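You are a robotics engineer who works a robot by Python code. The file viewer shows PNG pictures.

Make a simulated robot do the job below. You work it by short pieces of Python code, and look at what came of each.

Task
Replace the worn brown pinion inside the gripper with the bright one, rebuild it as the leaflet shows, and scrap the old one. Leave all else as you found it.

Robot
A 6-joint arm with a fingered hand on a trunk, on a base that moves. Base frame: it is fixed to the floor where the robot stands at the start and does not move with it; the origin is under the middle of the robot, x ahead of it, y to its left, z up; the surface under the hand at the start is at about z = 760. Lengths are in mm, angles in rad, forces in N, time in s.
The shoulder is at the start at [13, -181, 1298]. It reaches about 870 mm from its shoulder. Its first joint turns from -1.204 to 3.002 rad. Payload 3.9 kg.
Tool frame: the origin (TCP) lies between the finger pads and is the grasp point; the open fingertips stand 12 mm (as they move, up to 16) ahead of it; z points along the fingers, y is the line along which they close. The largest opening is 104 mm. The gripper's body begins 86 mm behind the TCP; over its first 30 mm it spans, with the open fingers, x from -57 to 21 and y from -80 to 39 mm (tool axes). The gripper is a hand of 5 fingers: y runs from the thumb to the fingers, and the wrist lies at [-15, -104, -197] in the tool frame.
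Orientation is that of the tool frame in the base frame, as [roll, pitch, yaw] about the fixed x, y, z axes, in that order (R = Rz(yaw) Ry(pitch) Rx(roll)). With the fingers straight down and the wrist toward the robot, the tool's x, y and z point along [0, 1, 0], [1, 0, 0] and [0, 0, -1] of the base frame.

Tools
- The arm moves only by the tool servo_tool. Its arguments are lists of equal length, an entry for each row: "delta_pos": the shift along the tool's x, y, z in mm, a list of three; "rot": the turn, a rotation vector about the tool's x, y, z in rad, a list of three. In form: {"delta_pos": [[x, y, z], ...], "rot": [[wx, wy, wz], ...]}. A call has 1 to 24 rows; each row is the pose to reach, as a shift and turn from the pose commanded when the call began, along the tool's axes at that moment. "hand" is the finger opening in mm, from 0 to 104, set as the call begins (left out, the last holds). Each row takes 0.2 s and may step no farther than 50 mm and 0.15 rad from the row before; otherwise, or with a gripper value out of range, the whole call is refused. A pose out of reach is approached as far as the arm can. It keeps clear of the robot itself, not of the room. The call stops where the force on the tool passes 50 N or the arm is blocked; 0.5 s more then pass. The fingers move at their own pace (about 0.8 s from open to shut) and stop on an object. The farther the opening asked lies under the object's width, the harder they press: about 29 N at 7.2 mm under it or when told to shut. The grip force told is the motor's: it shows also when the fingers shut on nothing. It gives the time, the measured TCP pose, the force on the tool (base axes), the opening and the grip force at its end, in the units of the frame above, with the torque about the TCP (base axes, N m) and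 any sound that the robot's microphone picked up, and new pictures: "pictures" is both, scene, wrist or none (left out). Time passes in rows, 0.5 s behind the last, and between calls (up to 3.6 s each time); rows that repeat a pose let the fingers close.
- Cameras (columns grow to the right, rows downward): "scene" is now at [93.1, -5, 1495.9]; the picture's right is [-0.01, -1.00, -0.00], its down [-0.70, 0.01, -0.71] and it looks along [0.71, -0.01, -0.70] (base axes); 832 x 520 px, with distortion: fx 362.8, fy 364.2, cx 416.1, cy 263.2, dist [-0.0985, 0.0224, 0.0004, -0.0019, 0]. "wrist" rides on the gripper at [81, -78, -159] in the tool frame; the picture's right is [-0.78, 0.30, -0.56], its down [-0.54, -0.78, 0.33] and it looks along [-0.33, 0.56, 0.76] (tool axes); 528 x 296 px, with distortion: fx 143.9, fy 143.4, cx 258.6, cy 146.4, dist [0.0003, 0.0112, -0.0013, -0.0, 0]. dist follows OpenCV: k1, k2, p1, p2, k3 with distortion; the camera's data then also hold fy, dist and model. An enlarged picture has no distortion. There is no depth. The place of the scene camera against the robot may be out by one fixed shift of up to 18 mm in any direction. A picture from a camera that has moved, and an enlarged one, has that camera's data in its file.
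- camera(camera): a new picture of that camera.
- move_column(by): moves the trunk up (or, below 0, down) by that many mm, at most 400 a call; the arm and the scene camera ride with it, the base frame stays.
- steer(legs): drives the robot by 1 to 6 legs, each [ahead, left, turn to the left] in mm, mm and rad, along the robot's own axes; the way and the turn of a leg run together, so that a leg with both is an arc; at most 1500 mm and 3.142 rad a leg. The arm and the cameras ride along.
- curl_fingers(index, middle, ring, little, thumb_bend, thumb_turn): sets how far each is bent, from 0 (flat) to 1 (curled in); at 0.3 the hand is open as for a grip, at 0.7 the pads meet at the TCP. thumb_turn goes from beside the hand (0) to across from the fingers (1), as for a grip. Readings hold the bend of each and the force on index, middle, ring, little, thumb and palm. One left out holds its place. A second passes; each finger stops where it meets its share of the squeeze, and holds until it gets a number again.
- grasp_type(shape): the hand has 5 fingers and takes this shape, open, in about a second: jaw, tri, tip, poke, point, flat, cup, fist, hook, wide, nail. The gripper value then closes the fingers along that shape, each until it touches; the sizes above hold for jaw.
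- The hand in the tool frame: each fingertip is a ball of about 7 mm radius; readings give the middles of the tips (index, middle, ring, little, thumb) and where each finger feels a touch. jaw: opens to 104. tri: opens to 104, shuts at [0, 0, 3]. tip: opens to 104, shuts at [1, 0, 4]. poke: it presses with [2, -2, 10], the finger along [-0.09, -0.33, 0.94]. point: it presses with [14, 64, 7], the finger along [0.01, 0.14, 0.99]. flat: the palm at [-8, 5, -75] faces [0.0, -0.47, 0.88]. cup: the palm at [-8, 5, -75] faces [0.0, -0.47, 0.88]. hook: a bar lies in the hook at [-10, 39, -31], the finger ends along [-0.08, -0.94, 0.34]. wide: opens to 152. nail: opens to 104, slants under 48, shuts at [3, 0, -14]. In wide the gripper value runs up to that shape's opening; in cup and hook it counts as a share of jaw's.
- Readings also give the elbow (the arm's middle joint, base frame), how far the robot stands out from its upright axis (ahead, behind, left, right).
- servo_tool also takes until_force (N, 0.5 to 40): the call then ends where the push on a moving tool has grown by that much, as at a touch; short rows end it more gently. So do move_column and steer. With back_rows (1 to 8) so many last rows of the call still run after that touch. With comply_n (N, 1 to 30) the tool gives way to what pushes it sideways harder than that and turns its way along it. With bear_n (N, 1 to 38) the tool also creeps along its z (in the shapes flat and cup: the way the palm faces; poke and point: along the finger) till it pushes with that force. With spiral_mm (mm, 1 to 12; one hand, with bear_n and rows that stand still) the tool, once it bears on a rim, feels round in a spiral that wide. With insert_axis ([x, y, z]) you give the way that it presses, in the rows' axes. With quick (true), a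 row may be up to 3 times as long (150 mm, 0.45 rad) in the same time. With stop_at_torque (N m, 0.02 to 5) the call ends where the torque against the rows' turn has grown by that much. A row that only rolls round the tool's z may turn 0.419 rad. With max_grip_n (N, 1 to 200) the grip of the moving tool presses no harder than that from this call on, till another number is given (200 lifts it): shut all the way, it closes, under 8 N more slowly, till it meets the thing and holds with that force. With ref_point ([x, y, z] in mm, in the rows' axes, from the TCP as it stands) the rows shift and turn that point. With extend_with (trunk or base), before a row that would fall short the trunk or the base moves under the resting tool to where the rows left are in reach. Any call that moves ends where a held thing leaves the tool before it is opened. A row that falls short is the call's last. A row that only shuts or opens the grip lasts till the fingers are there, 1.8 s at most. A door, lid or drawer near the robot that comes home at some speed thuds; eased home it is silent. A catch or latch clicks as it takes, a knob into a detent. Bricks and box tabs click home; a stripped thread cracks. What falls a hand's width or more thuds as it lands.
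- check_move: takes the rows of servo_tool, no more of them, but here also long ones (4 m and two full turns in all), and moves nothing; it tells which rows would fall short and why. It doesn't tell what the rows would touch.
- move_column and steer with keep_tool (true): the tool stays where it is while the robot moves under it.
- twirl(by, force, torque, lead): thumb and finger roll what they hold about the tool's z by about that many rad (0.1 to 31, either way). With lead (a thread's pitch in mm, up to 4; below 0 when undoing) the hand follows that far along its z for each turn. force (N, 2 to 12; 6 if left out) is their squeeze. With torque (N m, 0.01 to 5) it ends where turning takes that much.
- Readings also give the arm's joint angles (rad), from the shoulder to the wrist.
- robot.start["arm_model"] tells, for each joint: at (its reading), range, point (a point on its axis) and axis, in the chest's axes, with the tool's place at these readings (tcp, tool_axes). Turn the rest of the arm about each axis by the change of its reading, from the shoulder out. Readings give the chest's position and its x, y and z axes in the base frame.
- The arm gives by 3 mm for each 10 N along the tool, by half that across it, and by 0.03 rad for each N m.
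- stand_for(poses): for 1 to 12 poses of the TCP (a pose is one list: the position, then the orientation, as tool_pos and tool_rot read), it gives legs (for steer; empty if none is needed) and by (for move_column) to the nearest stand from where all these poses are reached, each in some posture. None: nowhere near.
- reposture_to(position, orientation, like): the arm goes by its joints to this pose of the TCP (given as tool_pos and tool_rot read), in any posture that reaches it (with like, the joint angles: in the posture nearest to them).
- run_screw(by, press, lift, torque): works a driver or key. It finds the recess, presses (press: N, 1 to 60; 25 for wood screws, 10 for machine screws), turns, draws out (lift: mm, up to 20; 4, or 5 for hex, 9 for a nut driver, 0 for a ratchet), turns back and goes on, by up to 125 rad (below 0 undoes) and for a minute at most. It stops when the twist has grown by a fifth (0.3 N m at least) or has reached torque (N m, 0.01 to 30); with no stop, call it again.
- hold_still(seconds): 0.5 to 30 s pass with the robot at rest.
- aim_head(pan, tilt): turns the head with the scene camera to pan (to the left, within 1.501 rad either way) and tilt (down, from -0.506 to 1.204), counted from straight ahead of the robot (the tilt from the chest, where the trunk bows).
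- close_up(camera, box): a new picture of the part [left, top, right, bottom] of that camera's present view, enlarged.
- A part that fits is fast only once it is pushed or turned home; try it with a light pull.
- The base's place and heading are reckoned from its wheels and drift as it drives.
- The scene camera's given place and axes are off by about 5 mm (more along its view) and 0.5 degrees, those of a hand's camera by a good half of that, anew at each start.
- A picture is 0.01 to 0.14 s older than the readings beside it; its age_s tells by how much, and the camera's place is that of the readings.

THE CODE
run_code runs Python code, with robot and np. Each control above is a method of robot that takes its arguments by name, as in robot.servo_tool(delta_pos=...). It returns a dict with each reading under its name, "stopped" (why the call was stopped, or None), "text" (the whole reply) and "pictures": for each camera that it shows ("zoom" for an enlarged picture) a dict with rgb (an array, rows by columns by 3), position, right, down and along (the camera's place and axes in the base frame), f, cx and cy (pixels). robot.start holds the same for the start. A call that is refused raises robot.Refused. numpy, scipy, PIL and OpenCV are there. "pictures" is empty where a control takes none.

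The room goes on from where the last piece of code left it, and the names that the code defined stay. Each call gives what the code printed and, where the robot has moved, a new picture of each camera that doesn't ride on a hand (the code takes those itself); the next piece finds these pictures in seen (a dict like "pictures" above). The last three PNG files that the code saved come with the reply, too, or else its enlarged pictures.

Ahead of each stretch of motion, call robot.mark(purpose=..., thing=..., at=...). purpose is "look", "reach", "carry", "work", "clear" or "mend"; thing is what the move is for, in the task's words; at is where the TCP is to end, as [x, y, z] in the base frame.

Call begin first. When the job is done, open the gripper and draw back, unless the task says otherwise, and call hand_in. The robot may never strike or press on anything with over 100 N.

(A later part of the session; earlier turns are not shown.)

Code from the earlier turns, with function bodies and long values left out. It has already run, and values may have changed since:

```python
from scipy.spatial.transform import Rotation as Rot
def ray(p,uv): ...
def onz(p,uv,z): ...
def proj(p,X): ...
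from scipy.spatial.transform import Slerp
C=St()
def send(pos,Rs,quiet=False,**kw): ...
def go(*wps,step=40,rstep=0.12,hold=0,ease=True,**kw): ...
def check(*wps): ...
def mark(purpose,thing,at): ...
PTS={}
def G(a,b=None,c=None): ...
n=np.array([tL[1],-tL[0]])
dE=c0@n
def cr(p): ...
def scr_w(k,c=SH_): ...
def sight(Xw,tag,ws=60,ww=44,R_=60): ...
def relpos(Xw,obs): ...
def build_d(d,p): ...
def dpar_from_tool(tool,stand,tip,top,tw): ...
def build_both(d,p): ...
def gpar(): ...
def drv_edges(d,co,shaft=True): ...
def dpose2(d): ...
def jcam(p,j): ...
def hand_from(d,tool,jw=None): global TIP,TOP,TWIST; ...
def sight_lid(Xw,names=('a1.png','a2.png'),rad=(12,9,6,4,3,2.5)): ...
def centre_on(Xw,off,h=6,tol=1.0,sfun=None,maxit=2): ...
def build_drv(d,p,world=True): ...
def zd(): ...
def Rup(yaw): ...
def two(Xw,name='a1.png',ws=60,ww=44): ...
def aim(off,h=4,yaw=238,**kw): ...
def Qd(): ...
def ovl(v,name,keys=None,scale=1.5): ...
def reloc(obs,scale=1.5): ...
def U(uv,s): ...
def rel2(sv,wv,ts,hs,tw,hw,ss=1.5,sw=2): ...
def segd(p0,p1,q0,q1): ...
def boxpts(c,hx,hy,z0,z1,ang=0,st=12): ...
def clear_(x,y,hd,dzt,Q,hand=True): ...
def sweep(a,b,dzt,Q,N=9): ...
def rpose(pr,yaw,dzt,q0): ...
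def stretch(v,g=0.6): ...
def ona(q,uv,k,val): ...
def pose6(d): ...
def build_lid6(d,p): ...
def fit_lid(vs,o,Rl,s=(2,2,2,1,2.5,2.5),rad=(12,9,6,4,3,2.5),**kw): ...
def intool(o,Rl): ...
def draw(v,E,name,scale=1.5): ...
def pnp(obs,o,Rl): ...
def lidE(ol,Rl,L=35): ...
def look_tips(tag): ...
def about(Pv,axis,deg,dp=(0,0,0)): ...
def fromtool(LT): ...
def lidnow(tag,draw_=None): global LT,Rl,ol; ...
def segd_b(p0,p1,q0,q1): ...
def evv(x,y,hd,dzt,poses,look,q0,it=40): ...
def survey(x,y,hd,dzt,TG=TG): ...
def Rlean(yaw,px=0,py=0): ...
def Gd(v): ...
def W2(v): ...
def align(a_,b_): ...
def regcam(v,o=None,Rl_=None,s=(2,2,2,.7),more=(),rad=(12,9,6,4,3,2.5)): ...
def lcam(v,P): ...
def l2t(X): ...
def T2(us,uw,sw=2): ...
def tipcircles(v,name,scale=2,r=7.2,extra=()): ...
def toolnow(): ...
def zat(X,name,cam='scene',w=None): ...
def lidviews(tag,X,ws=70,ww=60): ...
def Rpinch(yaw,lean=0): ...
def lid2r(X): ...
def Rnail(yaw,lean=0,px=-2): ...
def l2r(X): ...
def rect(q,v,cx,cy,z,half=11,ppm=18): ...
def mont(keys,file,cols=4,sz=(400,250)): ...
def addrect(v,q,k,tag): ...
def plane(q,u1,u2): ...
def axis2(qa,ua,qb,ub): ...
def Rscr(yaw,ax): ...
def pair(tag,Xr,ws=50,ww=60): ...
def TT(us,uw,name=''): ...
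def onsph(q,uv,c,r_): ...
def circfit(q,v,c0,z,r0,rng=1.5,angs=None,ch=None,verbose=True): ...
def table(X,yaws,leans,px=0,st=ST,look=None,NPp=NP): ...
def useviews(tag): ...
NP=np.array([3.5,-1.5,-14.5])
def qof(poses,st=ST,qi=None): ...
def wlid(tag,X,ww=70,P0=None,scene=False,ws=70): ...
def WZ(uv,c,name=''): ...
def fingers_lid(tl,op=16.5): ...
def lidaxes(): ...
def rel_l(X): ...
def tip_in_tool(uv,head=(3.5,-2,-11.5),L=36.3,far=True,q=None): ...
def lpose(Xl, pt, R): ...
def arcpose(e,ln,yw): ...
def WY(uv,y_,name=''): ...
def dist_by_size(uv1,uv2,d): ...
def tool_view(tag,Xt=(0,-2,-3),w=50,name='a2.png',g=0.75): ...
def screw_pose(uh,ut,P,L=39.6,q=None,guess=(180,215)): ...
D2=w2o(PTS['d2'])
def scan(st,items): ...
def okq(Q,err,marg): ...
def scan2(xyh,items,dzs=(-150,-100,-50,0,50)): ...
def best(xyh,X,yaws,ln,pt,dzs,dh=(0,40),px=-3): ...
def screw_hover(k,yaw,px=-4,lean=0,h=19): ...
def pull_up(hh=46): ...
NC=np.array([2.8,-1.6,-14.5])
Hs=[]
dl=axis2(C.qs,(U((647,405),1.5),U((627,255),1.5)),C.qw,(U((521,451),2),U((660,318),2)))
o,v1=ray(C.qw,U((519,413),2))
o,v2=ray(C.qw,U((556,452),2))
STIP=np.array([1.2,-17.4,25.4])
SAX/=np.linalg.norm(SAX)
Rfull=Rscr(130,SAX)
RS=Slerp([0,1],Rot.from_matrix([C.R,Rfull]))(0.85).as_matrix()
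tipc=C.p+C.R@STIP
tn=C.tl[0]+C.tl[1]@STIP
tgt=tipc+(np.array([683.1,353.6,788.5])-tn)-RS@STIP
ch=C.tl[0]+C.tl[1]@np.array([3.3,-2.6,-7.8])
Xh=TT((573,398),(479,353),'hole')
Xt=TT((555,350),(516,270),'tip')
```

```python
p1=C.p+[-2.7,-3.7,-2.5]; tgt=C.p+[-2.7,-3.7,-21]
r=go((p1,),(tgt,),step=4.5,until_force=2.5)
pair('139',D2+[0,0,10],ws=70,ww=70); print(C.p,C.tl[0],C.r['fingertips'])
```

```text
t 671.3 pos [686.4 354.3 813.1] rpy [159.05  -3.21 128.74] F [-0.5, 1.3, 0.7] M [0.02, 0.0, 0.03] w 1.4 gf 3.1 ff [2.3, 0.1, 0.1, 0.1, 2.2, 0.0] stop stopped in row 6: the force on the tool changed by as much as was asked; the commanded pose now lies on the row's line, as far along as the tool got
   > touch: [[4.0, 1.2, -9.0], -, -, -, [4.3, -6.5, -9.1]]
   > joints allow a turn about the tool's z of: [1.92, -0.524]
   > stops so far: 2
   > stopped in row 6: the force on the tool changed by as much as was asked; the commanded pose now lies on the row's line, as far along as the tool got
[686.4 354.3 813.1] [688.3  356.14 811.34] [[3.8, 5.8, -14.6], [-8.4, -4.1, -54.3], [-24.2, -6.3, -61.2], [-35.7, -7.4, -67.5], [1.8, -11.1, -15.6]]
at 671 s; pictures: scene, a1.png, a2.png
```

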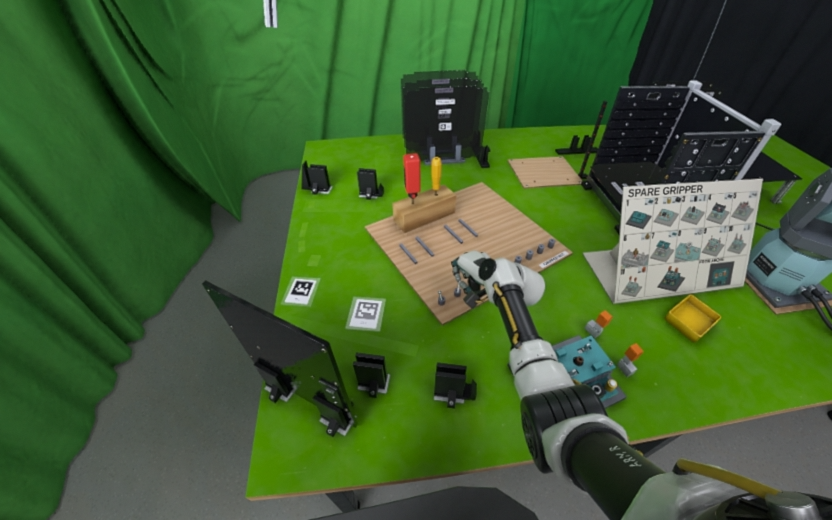

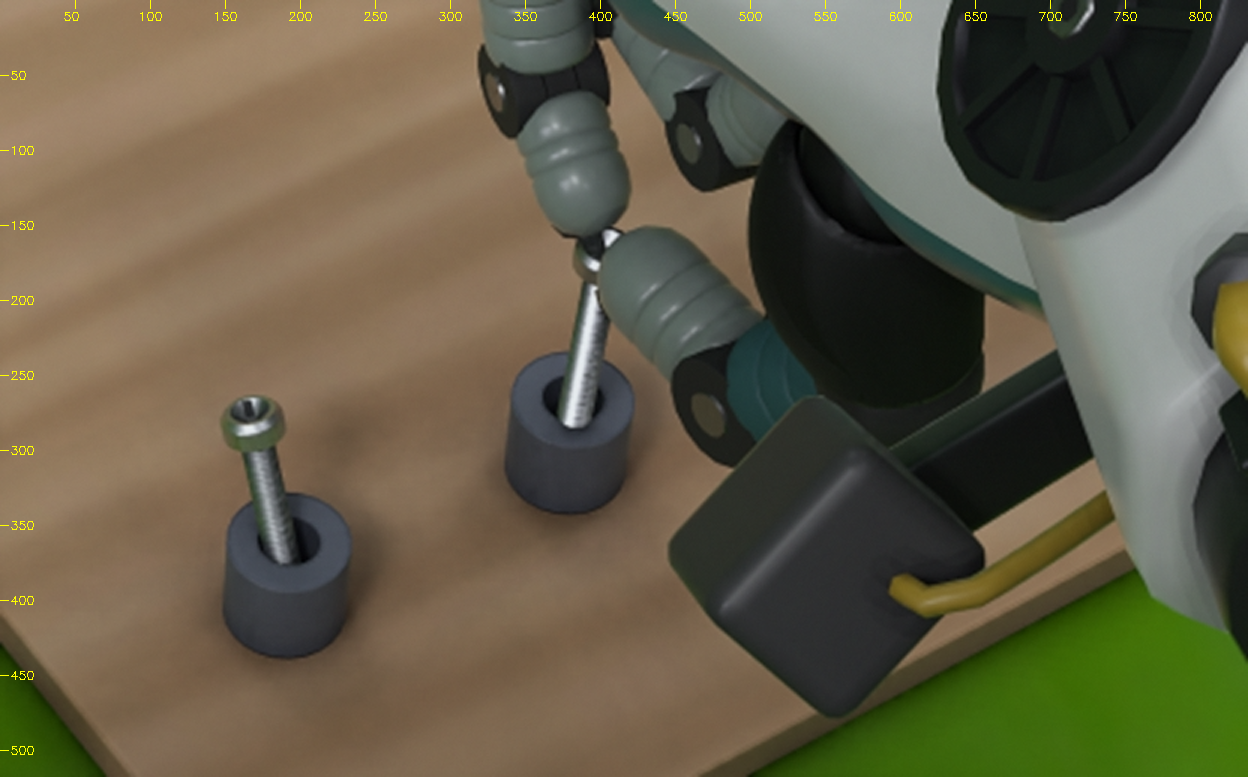

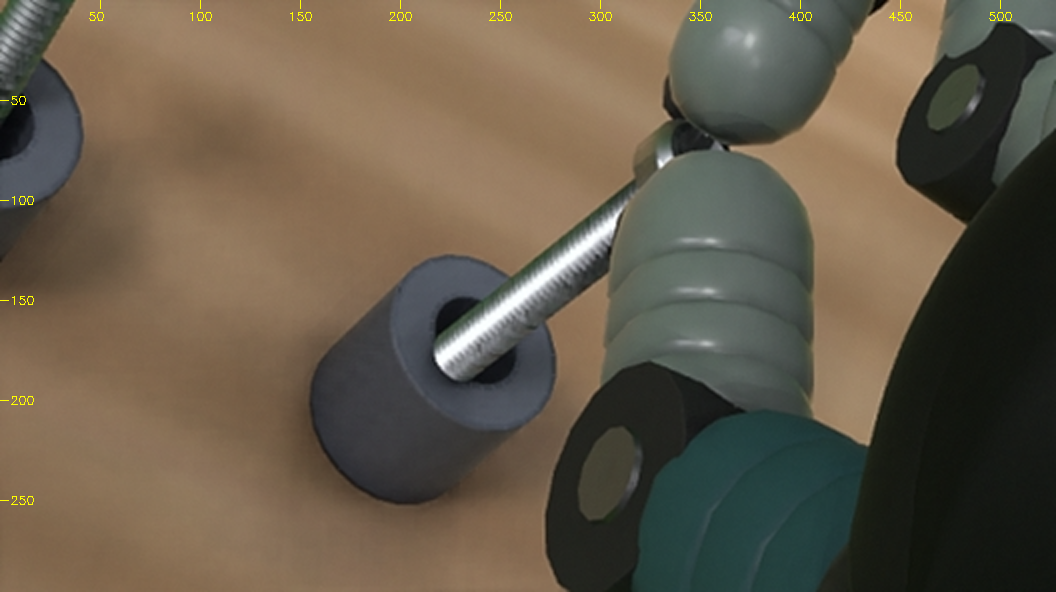

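```python
dd=[]
for q,uv,uh in ((C.qs,U((575,417),1.5),U((573,398),1.5)),(C.qw,U((454,357),2),U((476,340),2))):
    X=onz(q,uv,784.2); H=onz(q,uh,784.2); print(X.round(1),l2t(X).round(1),(H-X).round(1)); dd.append(H-X)
d=np.mean(dd,0)
r=go((C.p+d*0.5+[0,0,2.0],),(C.p+d+[0,0,1.0],),(C.p+d+[0,0,-13],),step=3,until_force=2.5,ease=False)
pair('140',D2+[0,0,10],ws=70,ww=70); print(C.p,C.tl[0],C.r['fingertips'])
```

```text
[678.8 354.4 784.2] [  3.1 -17.7  22.5] [3.5 0.6 0. ]
[679.9 355.4 784.2] [  3.1 -16.3  23.1] [3.4 0.4 0. ]
t 672.7 pos [690.4 354.2 811.7] rpy [159.05  -3.21 128.74] F [0.3, -0.3, -0.2] M [0.02, 0.01, -0.02] w 1.4 gf 3.0 ff [2.5, 0.0, 0.0, 0.0, 2.0, 0.1] stop stopped in row 4: the force on the tool changed by as much as was asked; the commanded pose now lies on the row's line, as far along as the tool got
   > touch: [[3.8, 1.9, -9.3], -, -, -, [4.4, -6.1, -7.5]]
   > joints allow a turn about the tool's z of: [1.92, -0.524]
   > stops so far: 2
   > stopped in row 4: the force on the tool changed by as much as was asked; the commanded pose now lies on the row's line, as far along as the tool got
[690.4 354.2 811.7] [691.63 355.62 810.89] [[3.8, 6.7, -13.1], [-8.4, -4.1, -54.3], [-24.2, -6.3, -61.2], [-35.7, -7.4, -67.5], [1.6, -10.3, -15.8]]
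at 673 s; pictures: scene, a1.png, a2.png
```

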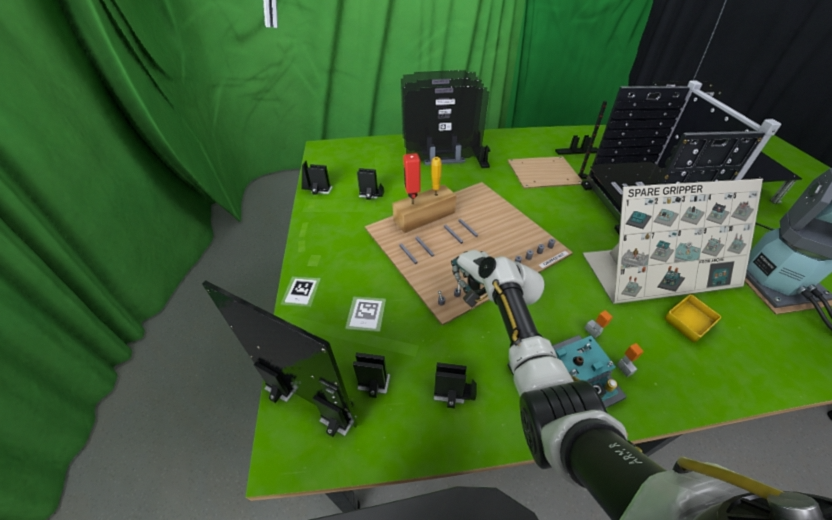

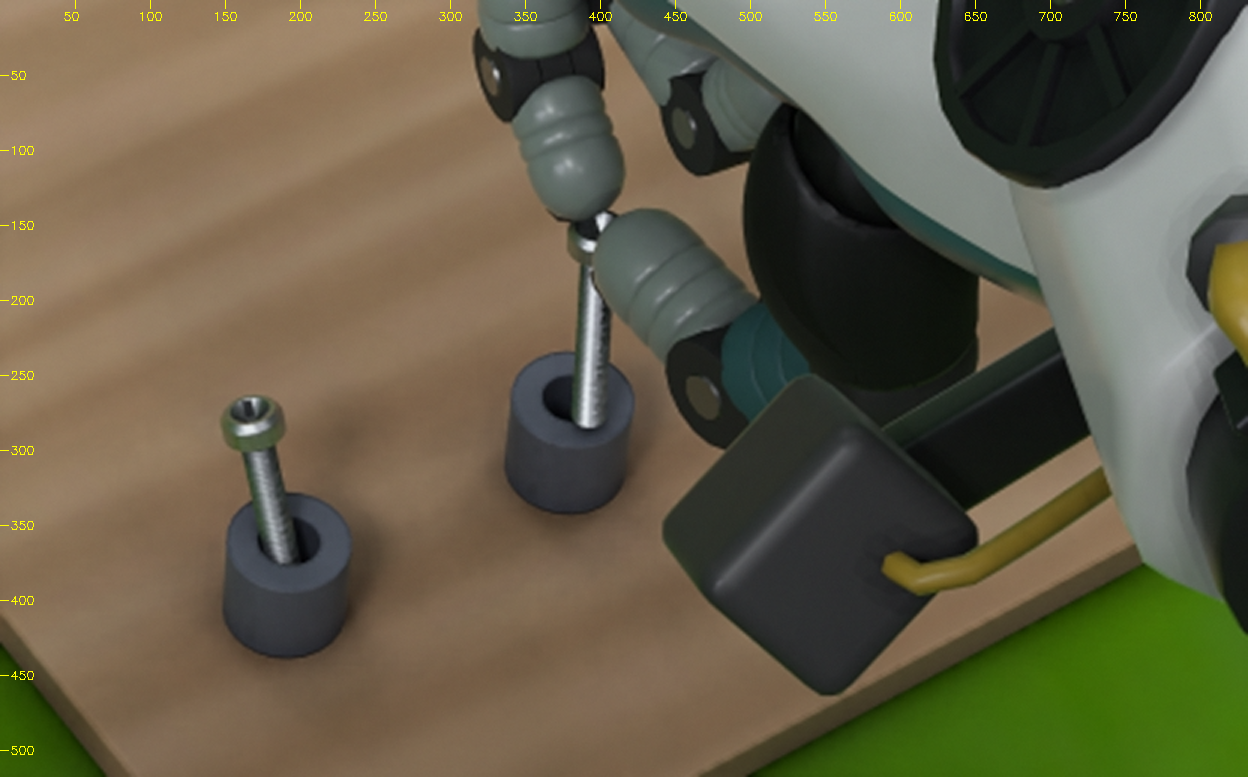

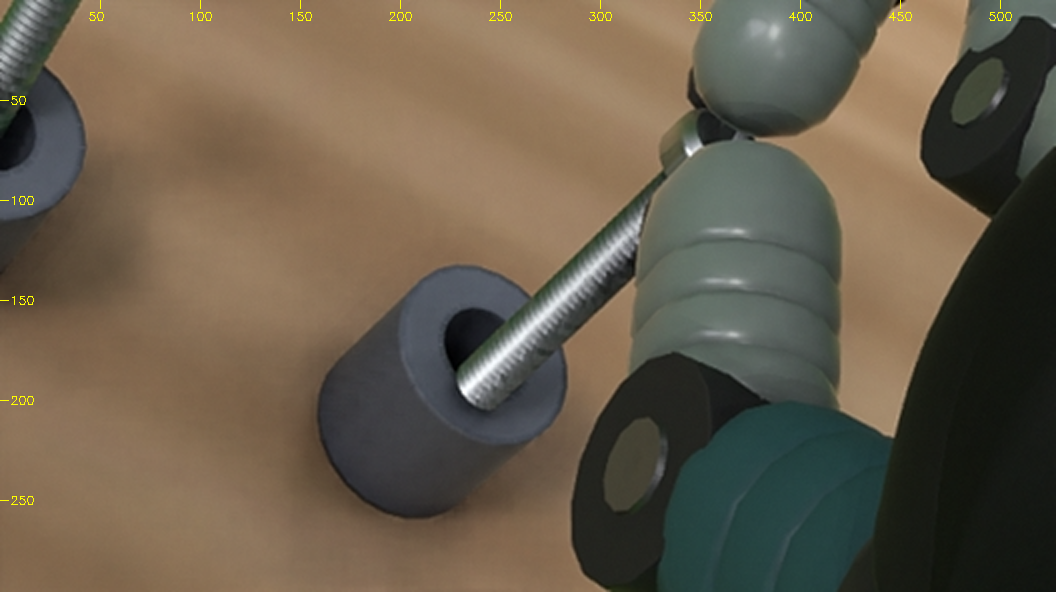

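```python
dd=[]
for q,uv,uh in ((C.qs,U((590,417),1.5),U((573,398),1.5)),(C.qw,U((479,386),2),U((485,352),2))):
    X=onz(q,uv,784.2); H=onz(q,uh,784.2); print(X.round(1),l2t(X).round(1),(H-X).round(1)); dd.append(H-X)
d=np.mean(dd,0)
r=send([C.p+[0,0,3.0],C.p+d*0.6+[0,0,3.0],C.p+d*1.15+[0,0,2.5]],[C.R]*3)
pair('141',D2+[0,0,10],ws=70,ww=70); print(C.p,C.tl[0],C.r['fingertips'])
```

```text
[679.1 352.3 784.2] [  3.7 -20.7  21. ] [3.2 2.7 0. ]
[680.6 352.  784.2] [  2.5 -19.7  21.3] [2.8 2.4 0. ]
t 673.6 pos [693.1 357.4 815.5] rpy [159.05  -3.21 128.74] F [-0.8, -0.7, 0.2] M [0.01, 0.02, 0.0] w 1.4 gf 3.2 ff [2.0, 0.0, 0.1, 0.0, 2.0, 0.1] stop None
   > touch: [[4.3, 2.0, -8.0], -, -, -, [4.3, -5.9, -7.9]]
   > joints allow a turn about the tool's z of: [1.92, -0.524]
   > stops so far: 2
[693.85 357.15 814.2 ] [695.14 357.83 815.71] [[3.8, 6.7, -13.1], [-8.4, -4.1, -54.3], [-24.2, -6.3, -61.2], [-35.7, -7.4, -67.5], [1.6, -10.3, -15.8]]
at 674 s; pictures: scene, a1.png, a2.png
```

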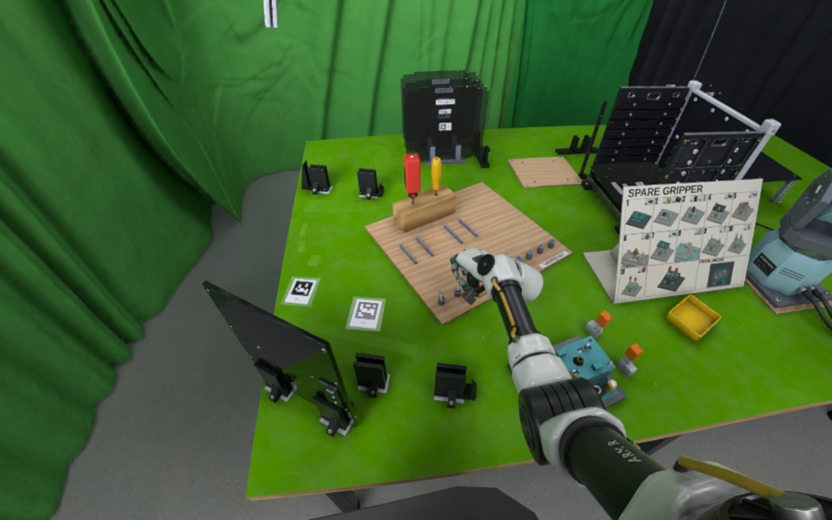

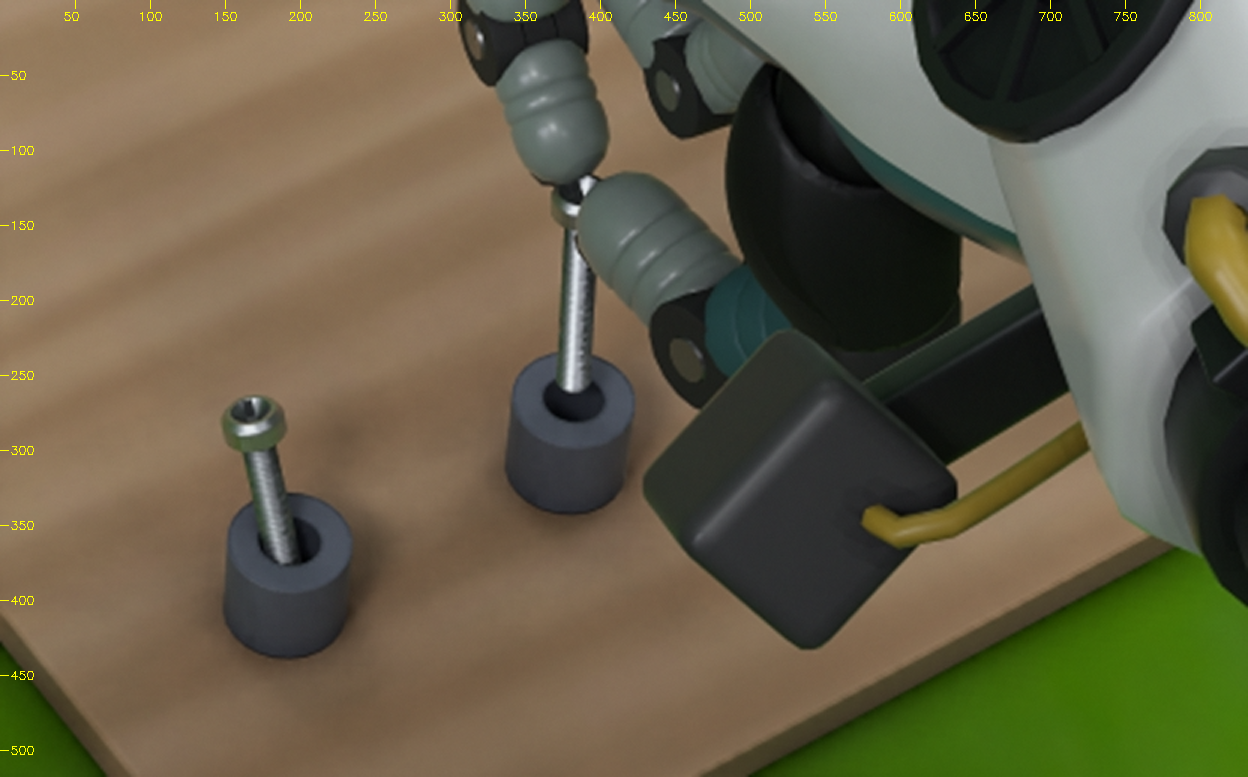

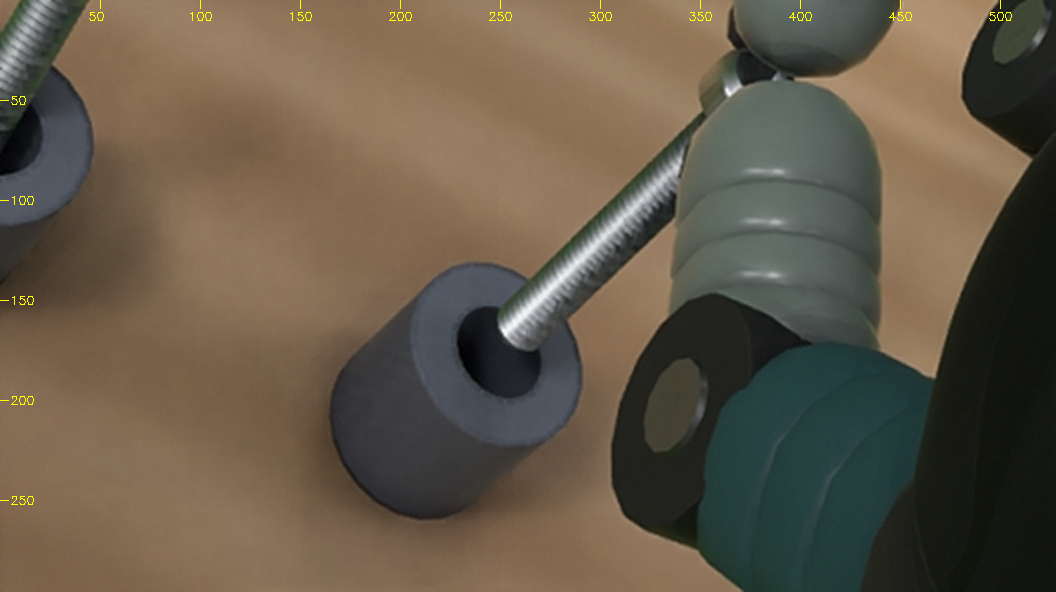

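```python
ax=C.R@(np.array([2.8,-20,21.2])-[4.0,-2.0,-7.8]); ax/=np.linalg.norm(ax); print(ax)
for q,uv,uh in ((C.qs,U((574,381),1.5),U((574,399),1.5)),(C.qw,U((521,327),2),U((499,352),2))):
    X=onz(q,uv,788.3); H=onz(q,uh,784.2); print(X.round(1),(H-X).round(1))
p1=C.p+[0.4,0,-6.5]; p2=p1+ax*6+[0,0,-1]; p3=p2+ax*5+[0,0,-1.5]
r=go((p1,),(p2,),(p3,),step=3.5,until_force=3.5,ease=False)
pair('142',D2+[0,0,10],ws=70,ww=70); print(C.p,C.tl[0],C.r['fingertips'])
```

```text
[-0.16 -0.1  -0.98]
[682.  355.3 788.3] [ 0.1 -0.3 -4.1]
[684.8 354.2 788.3] [-0.2 -0.4 -4.1]
t 675.3 pos [691.8 355.5 795.6] rpy [159.05  -3.21 128.74] F [0.1, -0.4, 0.9] M [-0.07, 0.04, -0.02] w 1.4 gf 3.1 ff [2.3, 0.0, 0.0, 0.1, 2.0, 0.0] stop None
   > touch: [[3.8, 1.6, -7.4], -, -, -, [2.9, -6.2, -8.4]]
   > joints allow a turn about the tool's z of: [1.745, -0.349]
   > stops so far: 2
[692.5  356.02 794.4 ] [693.39 356.25 795.07] [[3.8, 6.7, -13.1], [-8.4, -4.1, -54.3], [-24.2, -6.3, -61.2], [-35.7, -7.4, -67.5], [1.6, -10.3, -15.8]]
at 675 s; pictures: scene, a1.png, a2.png
```

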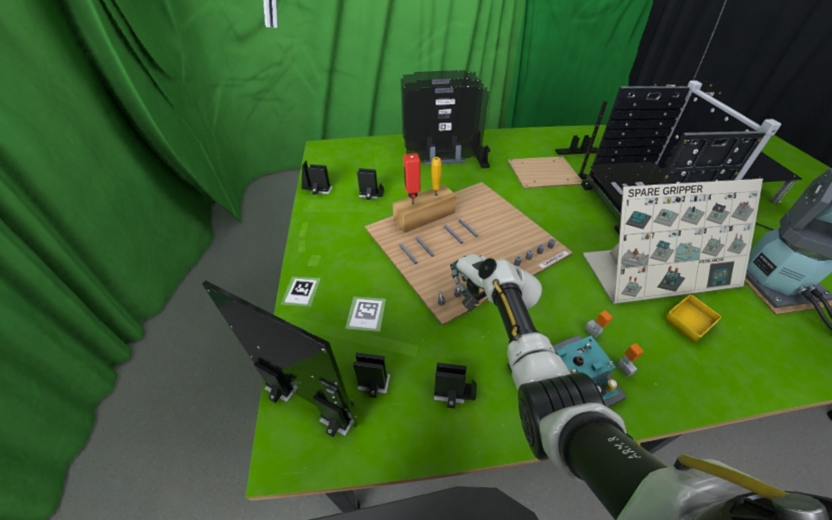

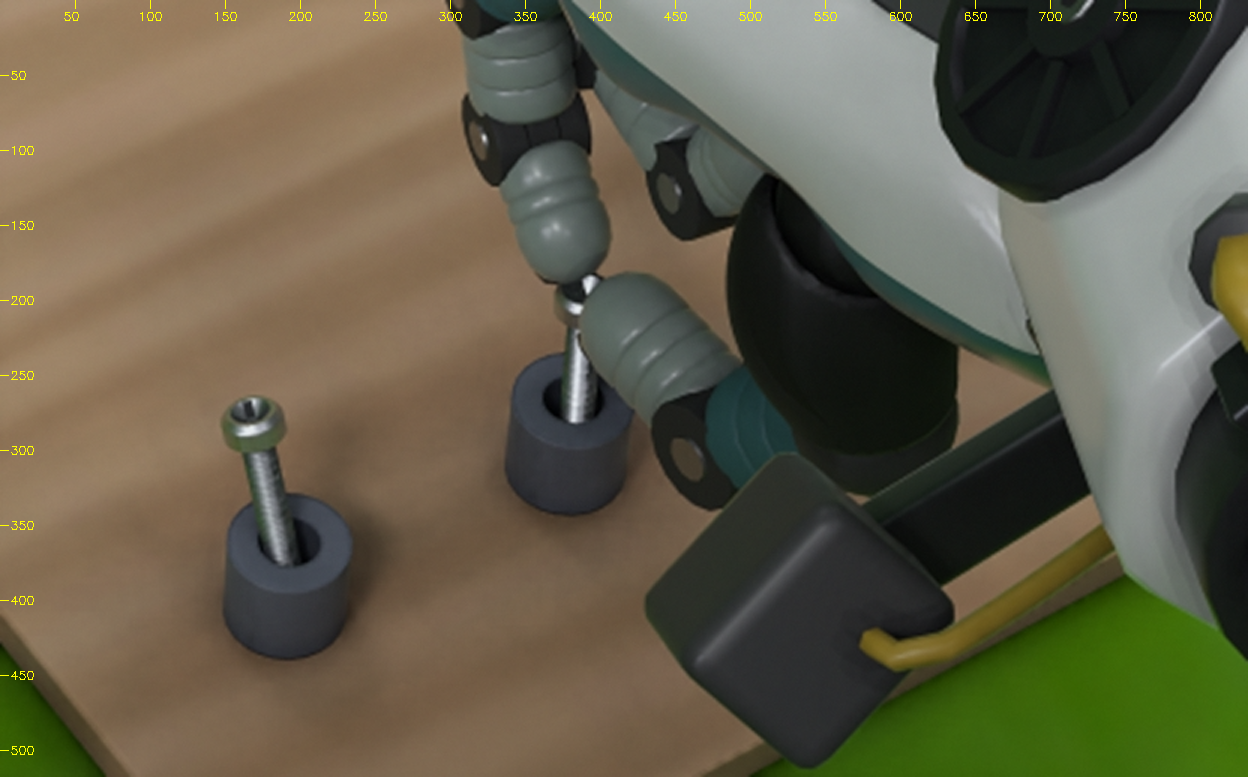

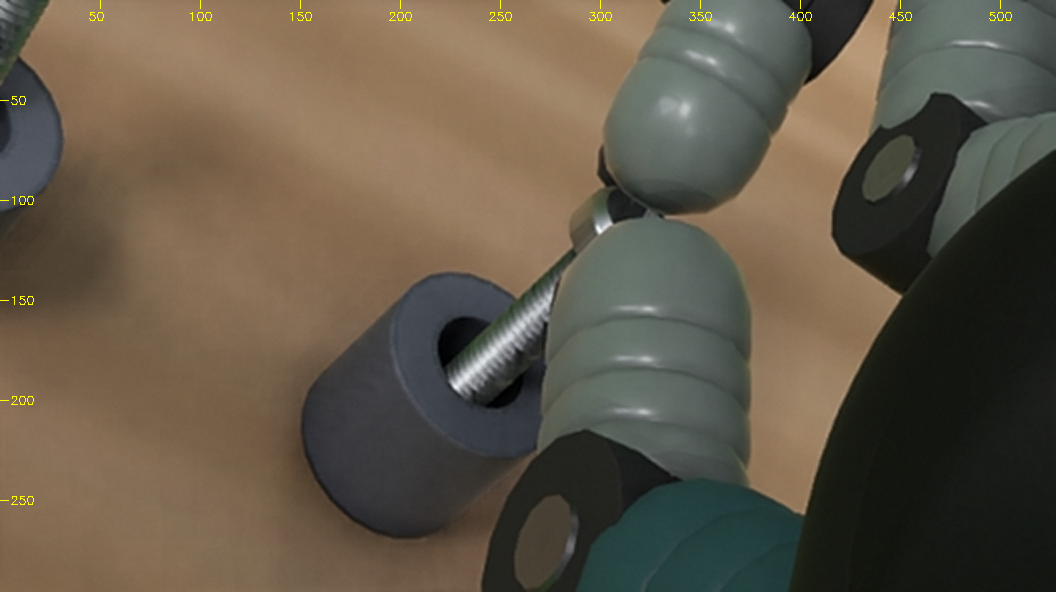

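```python
for xyh in ((-24.3,352.6,23.4),(-10,345,27),(0,335,27),(0,335,30)):
    print(xyh,'gap',round(dE-n@xyh[:2]))
    for px in (-6,-20):
        print('  h1 px',px,[(a,b,c) for a,b,c,_ in best(xyh,np.array(PTS['h1'])+[0,0,15],[80,100,120],0,NP,(10,-30,-70,-110,-150),dh=(0,25),px=px)][:7])
    print('  pin',[(a,b,c) for a,b,c,_ in best(xyh,np.array(PTS['pin'])-[0,0,6],[80,100,120],0,NP,(10,-30,-70,-110,-150),dh=(0,25))][:7])
    print('  FR',[(a,b,c) for a,b,c,_ in best(xyh,G(55.2,-31,7),[140,160,180,200,220],0,NP,(-30,10,50),dh=(0,45))])
    print('  lid',[(a,b,c) for a,b,c,_ in best(xyh,G(0,0,-2),[122.7],6,np.zeros(3),(-30,10,30,50),dh=(0,35))])
```

```text
(-24.3, 352.6, 23.4) gap 244
  h1 px -6 [(-150, 80, -9), (-150, 100, 25)]
  h1 px -20 [(-110, 80, -22), (-110, 100, -10), (-150, 80, -16), (-150, 100, -3), (-150, 120, -1)]
  pin [(-70, 80, -19), (-70, 100, 12), (-110, 80, -15), (-110, 100, 17), (-110, 120, 10), (-150, 80, -13), (-150, 100, 20)]
  FR [(-30, 180, 26), (-30, 200, 19), (10, 160, 29), (10, 180, 24), (10, 200, 19), (50, 140, 30), (50, 160, 27), (50, 180, 23), (50, 200, 18), (50, 220, 8)]
  lid [(30, 122.7, 22), (50, 122.7, 23)]
(-10, 345, 27) gap 233
  h1 px -6 [(-110, 80, -7), (-110, 100, 26), (-110, 120, 11), (-150, 80, -3), (-150, 100, 32), (-150, 120, 17)]
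  h1 px -20 [(-70, 80, -29), (-70, 100, -13), (-110, 80, -23), (-110, 100, -9), (-110, 120, -5), (-150, 80, -18), (-150, 100, -3)]
  pin [(-30, 100, 11), (-70, 80, -15), (-70, 100, 17), (-70, 120, 4), (-110, 80, -12), (-110, 100, 21), (-110, 120, 9)]
  FR [(-30, 200, 18), (-30, 220, 7), (10, 180, 24), (10, 200, 18), (10, 220, 7), (50, 160, 27), (50, 180, 22), (50, 200, 17), (50, 220, 7)]
  lid [(50, 122.7, 22)]
(0, 335, 27) gap 227
  h1 px -6 [(-70, 80, -13), (-70, 100, 20), (-110, 80, -7), (-110, 100, 27), (-110, 120, 10), (-150, 80, -3), (-150, 100, 32)]
  h1 px -20 [(-70, 80, -31), (-70, 100, -11), (-70, 120, -7), (-110, 80, -25), (-110, 100, -7), (-110, 120, -7), (-150, 80, -20)]
  pin [(-30, 80, -19), (-30, 100, 12), (-30, 120, 0), (-70, 80, -16), (-70, 100, 15), (-70, 120, 4), (-110, 80, -14)]
  FR [(-30, 200, 17), (-30, 220, 7), (10, 200, 17), (10, 220, 6), (50, 160, 26), (50, 180, 22), (50, 200, 16), (50, 220, 6)]
  lid [(50, 122.7, 20)]
(0, 335, 30) gap 227
  h1 px -6 [(-70, 80, -9), (-70, 100, 22), (-110, 80, -4), (-110, 100, 27), (-110, 120, 10), (-150, 80, 0), (-150, 100, 32)]
  h1 px -20 [(-30, 100, -10), (-70, 80, -30), (-70, 100, -11), (-70, 120, -7), (-110, 80, -25), (-110, 100, -8), (-110, 120, -6)]
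  pin [(-30, 80, -19), (-30, 100, 13), (-30, 120, 0), (-70, 80, -15), (-70, 100, 17), (-70, 120, 3), (-110, 80, -11)]
  FR [(-30, 220, 7), (10, 200, 17), (10, 220, 6), (50, 180, 22), (50, 200, 16), (50, 220, 6)]
  lid []
at 675 s; pictures: none, as the robot has not moved
```

```python
mark('clear','lid screw (back right)',C.p+[0,0,30])
r=go((C.p,),hold=1,hand=32)
tgt,RN=screw_hover('FR',162,px=-5)
p1=C.p+[0,0,30]; p2=C.p+(tgt-C.p)*[0.45,0.45,0]+[0,0,105]; p3=tgt+[10,22,22]
Rm=Slerp([0,1],Rot.from_matrix([C.R,RN]))([0.6]).as_matrix()
t=check((p1,),(p2,Rm[0]),(p3,RN),(tgt,RN),(tgt-[0,0,12],RN))
if 'every row' in t:
    r=go((p1,),step=14)
    mark('reach','lid screw (front right)',tgt)
    r=go((p2,Rm[0]),(p3,RN),(tgt,RN),step=40,hand=14)
    lidviews('143',G(55.2,-31.05,8)); print(C.tl[0]+C.tl[1]@NC,C.r['fingertips'])
```

```text
t 676.7 pos [691.6 355.4 795.1] rpy [159.05  -3.21 128.74] F [0.1, -0.4, -0.6] M [0.01, 0.02, 0.03] w 31.6 gf 0.0 ff [0.1, 0.0, 0.0, 0.0, 0.0, 0.0] stop None
   > mean force: [0.24, -0.01, 0.18]
   > joints allow a turn about the tool's z of: [1.745, -0.349]
   > stops so far: 2
every row is in reach
t 678.0 pos [689.8 355.5 825.5] rpy [159.05  -3.21 128.74] F [0.6, 0.0, 0.3] M [-0.01, -0.04, 0.0] w 31.8 gf 0.0 ff [0.1, 0.0, 0.1, 0.0, 0.1, 0.1] stop None
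   > joints allow a turn about the tool's z of: [1.92, -0.524]
   > stops so far: 2
t 681.4 pos [481.7  36.9 859.4] rpy [174.64  -0.11 160.26] F [-0.1, 0.3, -0.1] M [-0.02, 0.03, 0.01] w 14.6 gf 0.0 ff [0.0, 0.0, 0.0, 0.0, 0.0, 0.0] stop None
   > joints allow a turn about the tool's z of: [0.524, -1.222]
   > stops so far: 2
n [567] med 0.43 x=466.13(0.07) y=111.56(0.08) z=852.32(0.05) yaw=-58.78(0.08)
n [426] med 0.21 x=465.91(0.21) y=111.45(0.37) z=852.02(0.42) yaw=-58.91(0.16)
[ 54.33 -29.71  19.28] [[2.7, 13.6, -14.5], [-9.3, -4.9, -47.3], [-25.5, -7.3, -56.0], [-35.4, -7.6, -60.3], [1.7, -15.1, -14.9]]
at 681 s; pictures: scene, a1.png, a2.png
```

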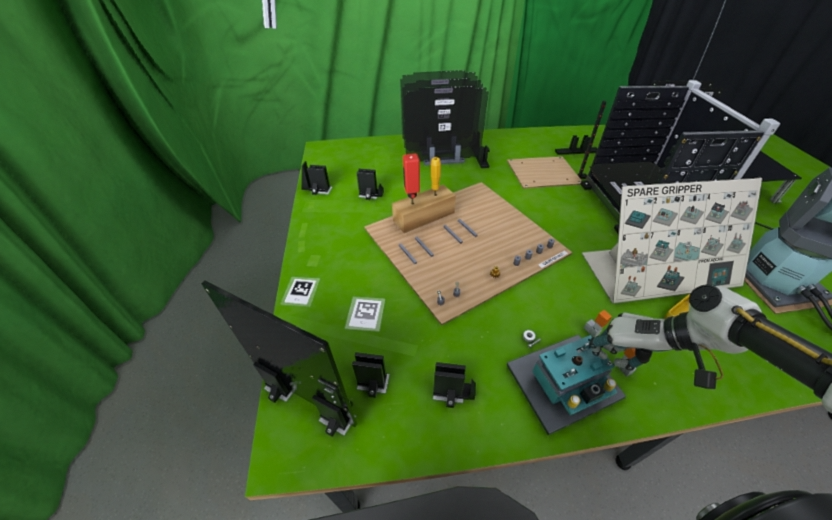

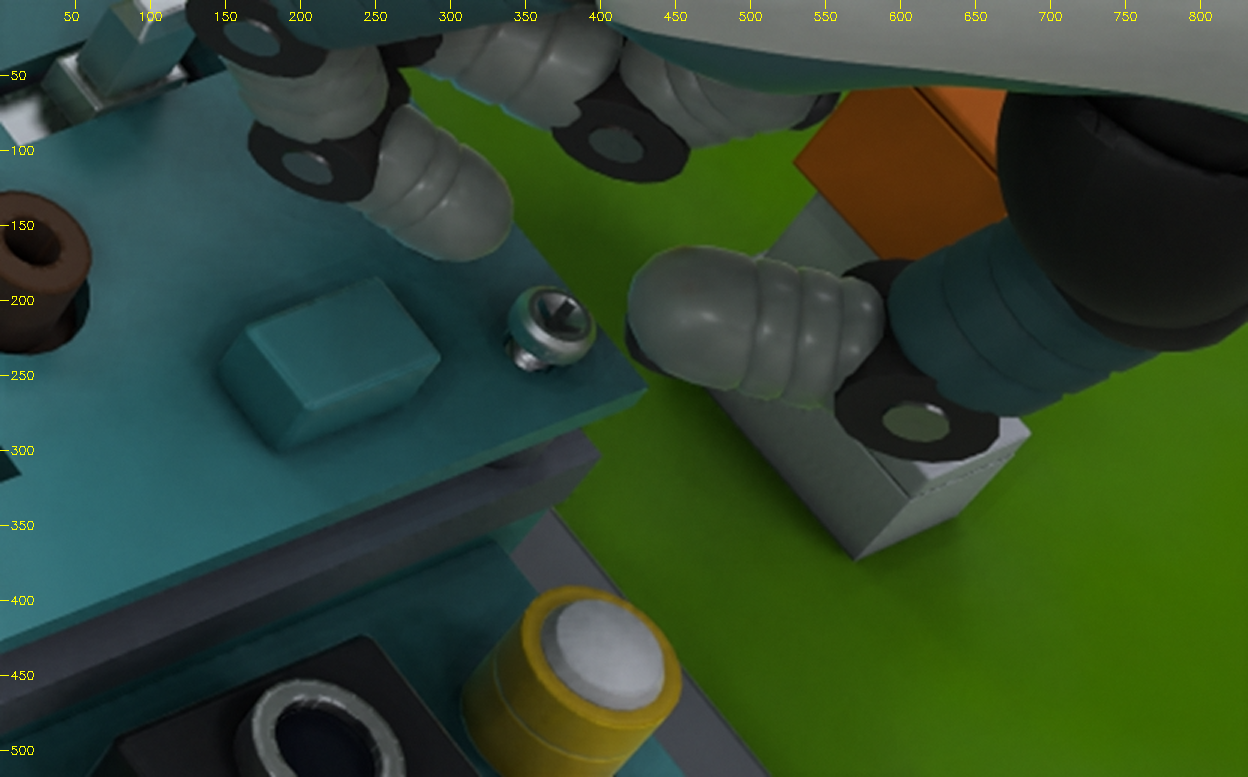

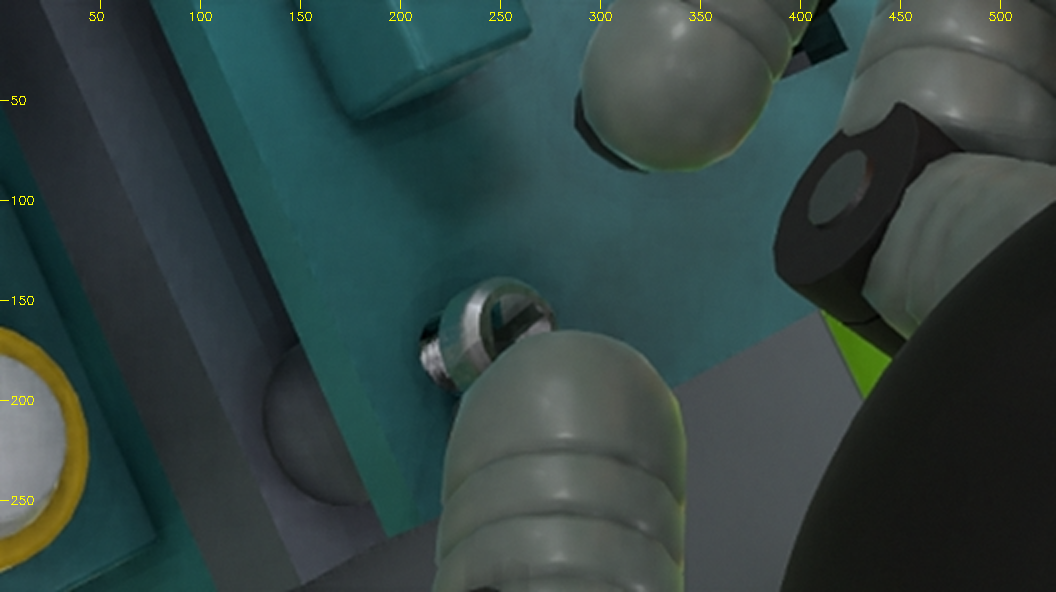

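```python
X=T2((558,313),(522,330)); Xs=WZ((522,330),7.4)
C.ref=(C.p.copy(),C.R.copy())
RN=Rnail(134,0,-5); Xc=(X+Xs)/2
w1=lpose((Xc[0],Xc[1],16),NC,RN); w2=lpose((Xc[0],Xc[1],8.5),NC,RN)
t=check(w1,w2)
if 'every row' in t:
    r=go(w1,w2,step=4,rstep=0.13)
    lidviews('144',G(55.2,-31.05,6)); print(C.tl[0]+C.tl[1]@NC,C.r['fingertips'])
```

```text
lid [ 55.9 -30.4   7.4] tool [ 2.  -4.2 -2.8] err 0.2
 [ 56.  -30.2   7.4] tool [ 1.9 -4.2 -2.8]
would fall short: row 2 (row 2: the arm can't take that pose from this posture; short by 5.0 mm and 0.0 rad; another posture of the arm reaches the last pose; with extend_with the robot looks for a place from which the rows are in reach)
at 681 s; pictures: scene
```

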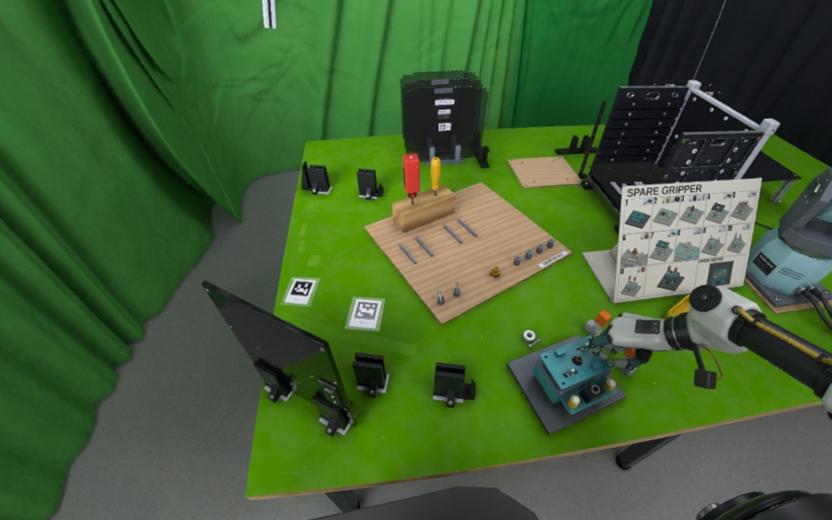

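```python
for yw,px in ((134,-2),(138,-3),(140,-4),(143,-4),(146,-5)):
    RN=Rnail(yw,0,px); print(yw,px,end=' ')
    check(lpose((Xc[0],Xc[1],16),NC,RN),lpose((Xc[0],Xc[1],5),NC,RN),lpose((Xc[0],Xc[1],9),NC,Rnail(160,0,px)),lpose((Xc[0],Xc[1],55),NC,Rnail(160,0,px)))
print(C.r['joint angles'])
```

```text
134 -2 would fall short: row 3 (row 3: joint 1 at its end (1 is at the shoulder); short by 1.0 mm and 0.227 rad; another posture of the arm reaches the last pose; with extend_with the robot looks for a place from which the rows are in reach)
138 -3 every row is in reach
140 -4 every row is in reach
143 -4 every row is in reach
146 -5 every row is in reach
[-0.365, 1.274, 0.0, 1.574, 2.032, -0.819, -1.276]
at 681 s; pictures: scene
```

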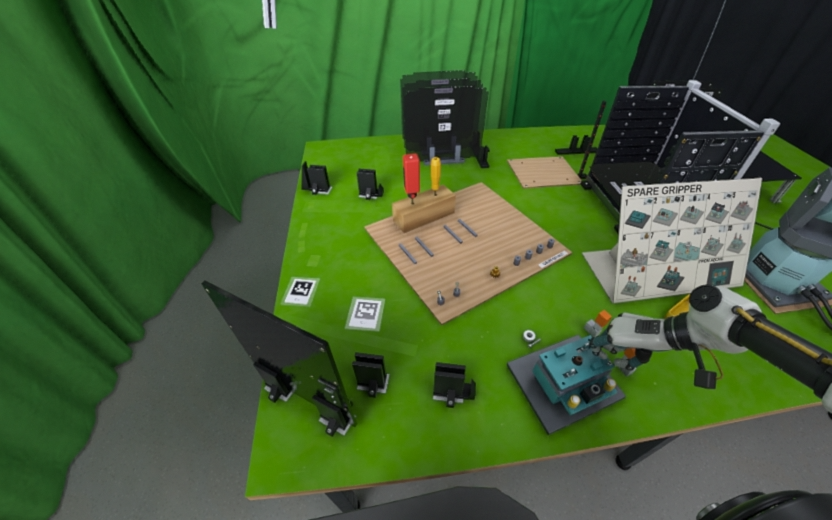

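```python
RN=Rnail(144,0,-4)
w1=lpose((Xc[0],Xc[1],16),NC,RN); w2=lpose((Xc[0],Xc[1],8.5),NC,RN)
r=go(w1,w2,step=4,rstep=0.1)
lidviews('144',G(55.2,-31.05,6)); print(C.tl[0]+C.tl[1]@NC,C.r['fingertips'],C.r['joint angles'])
```

```text
t 683.1 pos [483.8  33.4 847.6] rpy [175.73  -0.11 142.09] F [-1.0, -0.7, 4.1] M [-0.04, 0.02, 0.01] w 14.7 gf 0.1 ff [0.1, 0.0, 0.1, 0.1, 3.3, 0.0] stop None
   > touch: [-, -, -, -, [1.5, -13.8, -7.9]]
   > joints allow a turn about the tool's z of: [0.0, -1.571]
   > stops so far: 2
n [545] med 0.41 x=466.08(0.07) y=111.60(0.08) z=852.32(0.05) yaw=-58.76(0.08)
n [468] med 0.25 x=463.96(0.19) y=111.34(0.23) z=853.68(0.31) yaw=-58.80(0.15)
[ 56.91 -29.64   6.96] [[2.7, 13.6, -14.5], [-9.3, -4.9, -47.3], [-25.5, -7.3, -56.0], [-35.4, -7.6, -60.3], [1.7, -15.1, -14.9]] [-0.576, 1.37, 0.0, 1.705, 1.937, -0.415, -0.901]
at 683 s; pictures: scene, a1.png, a2.png
```

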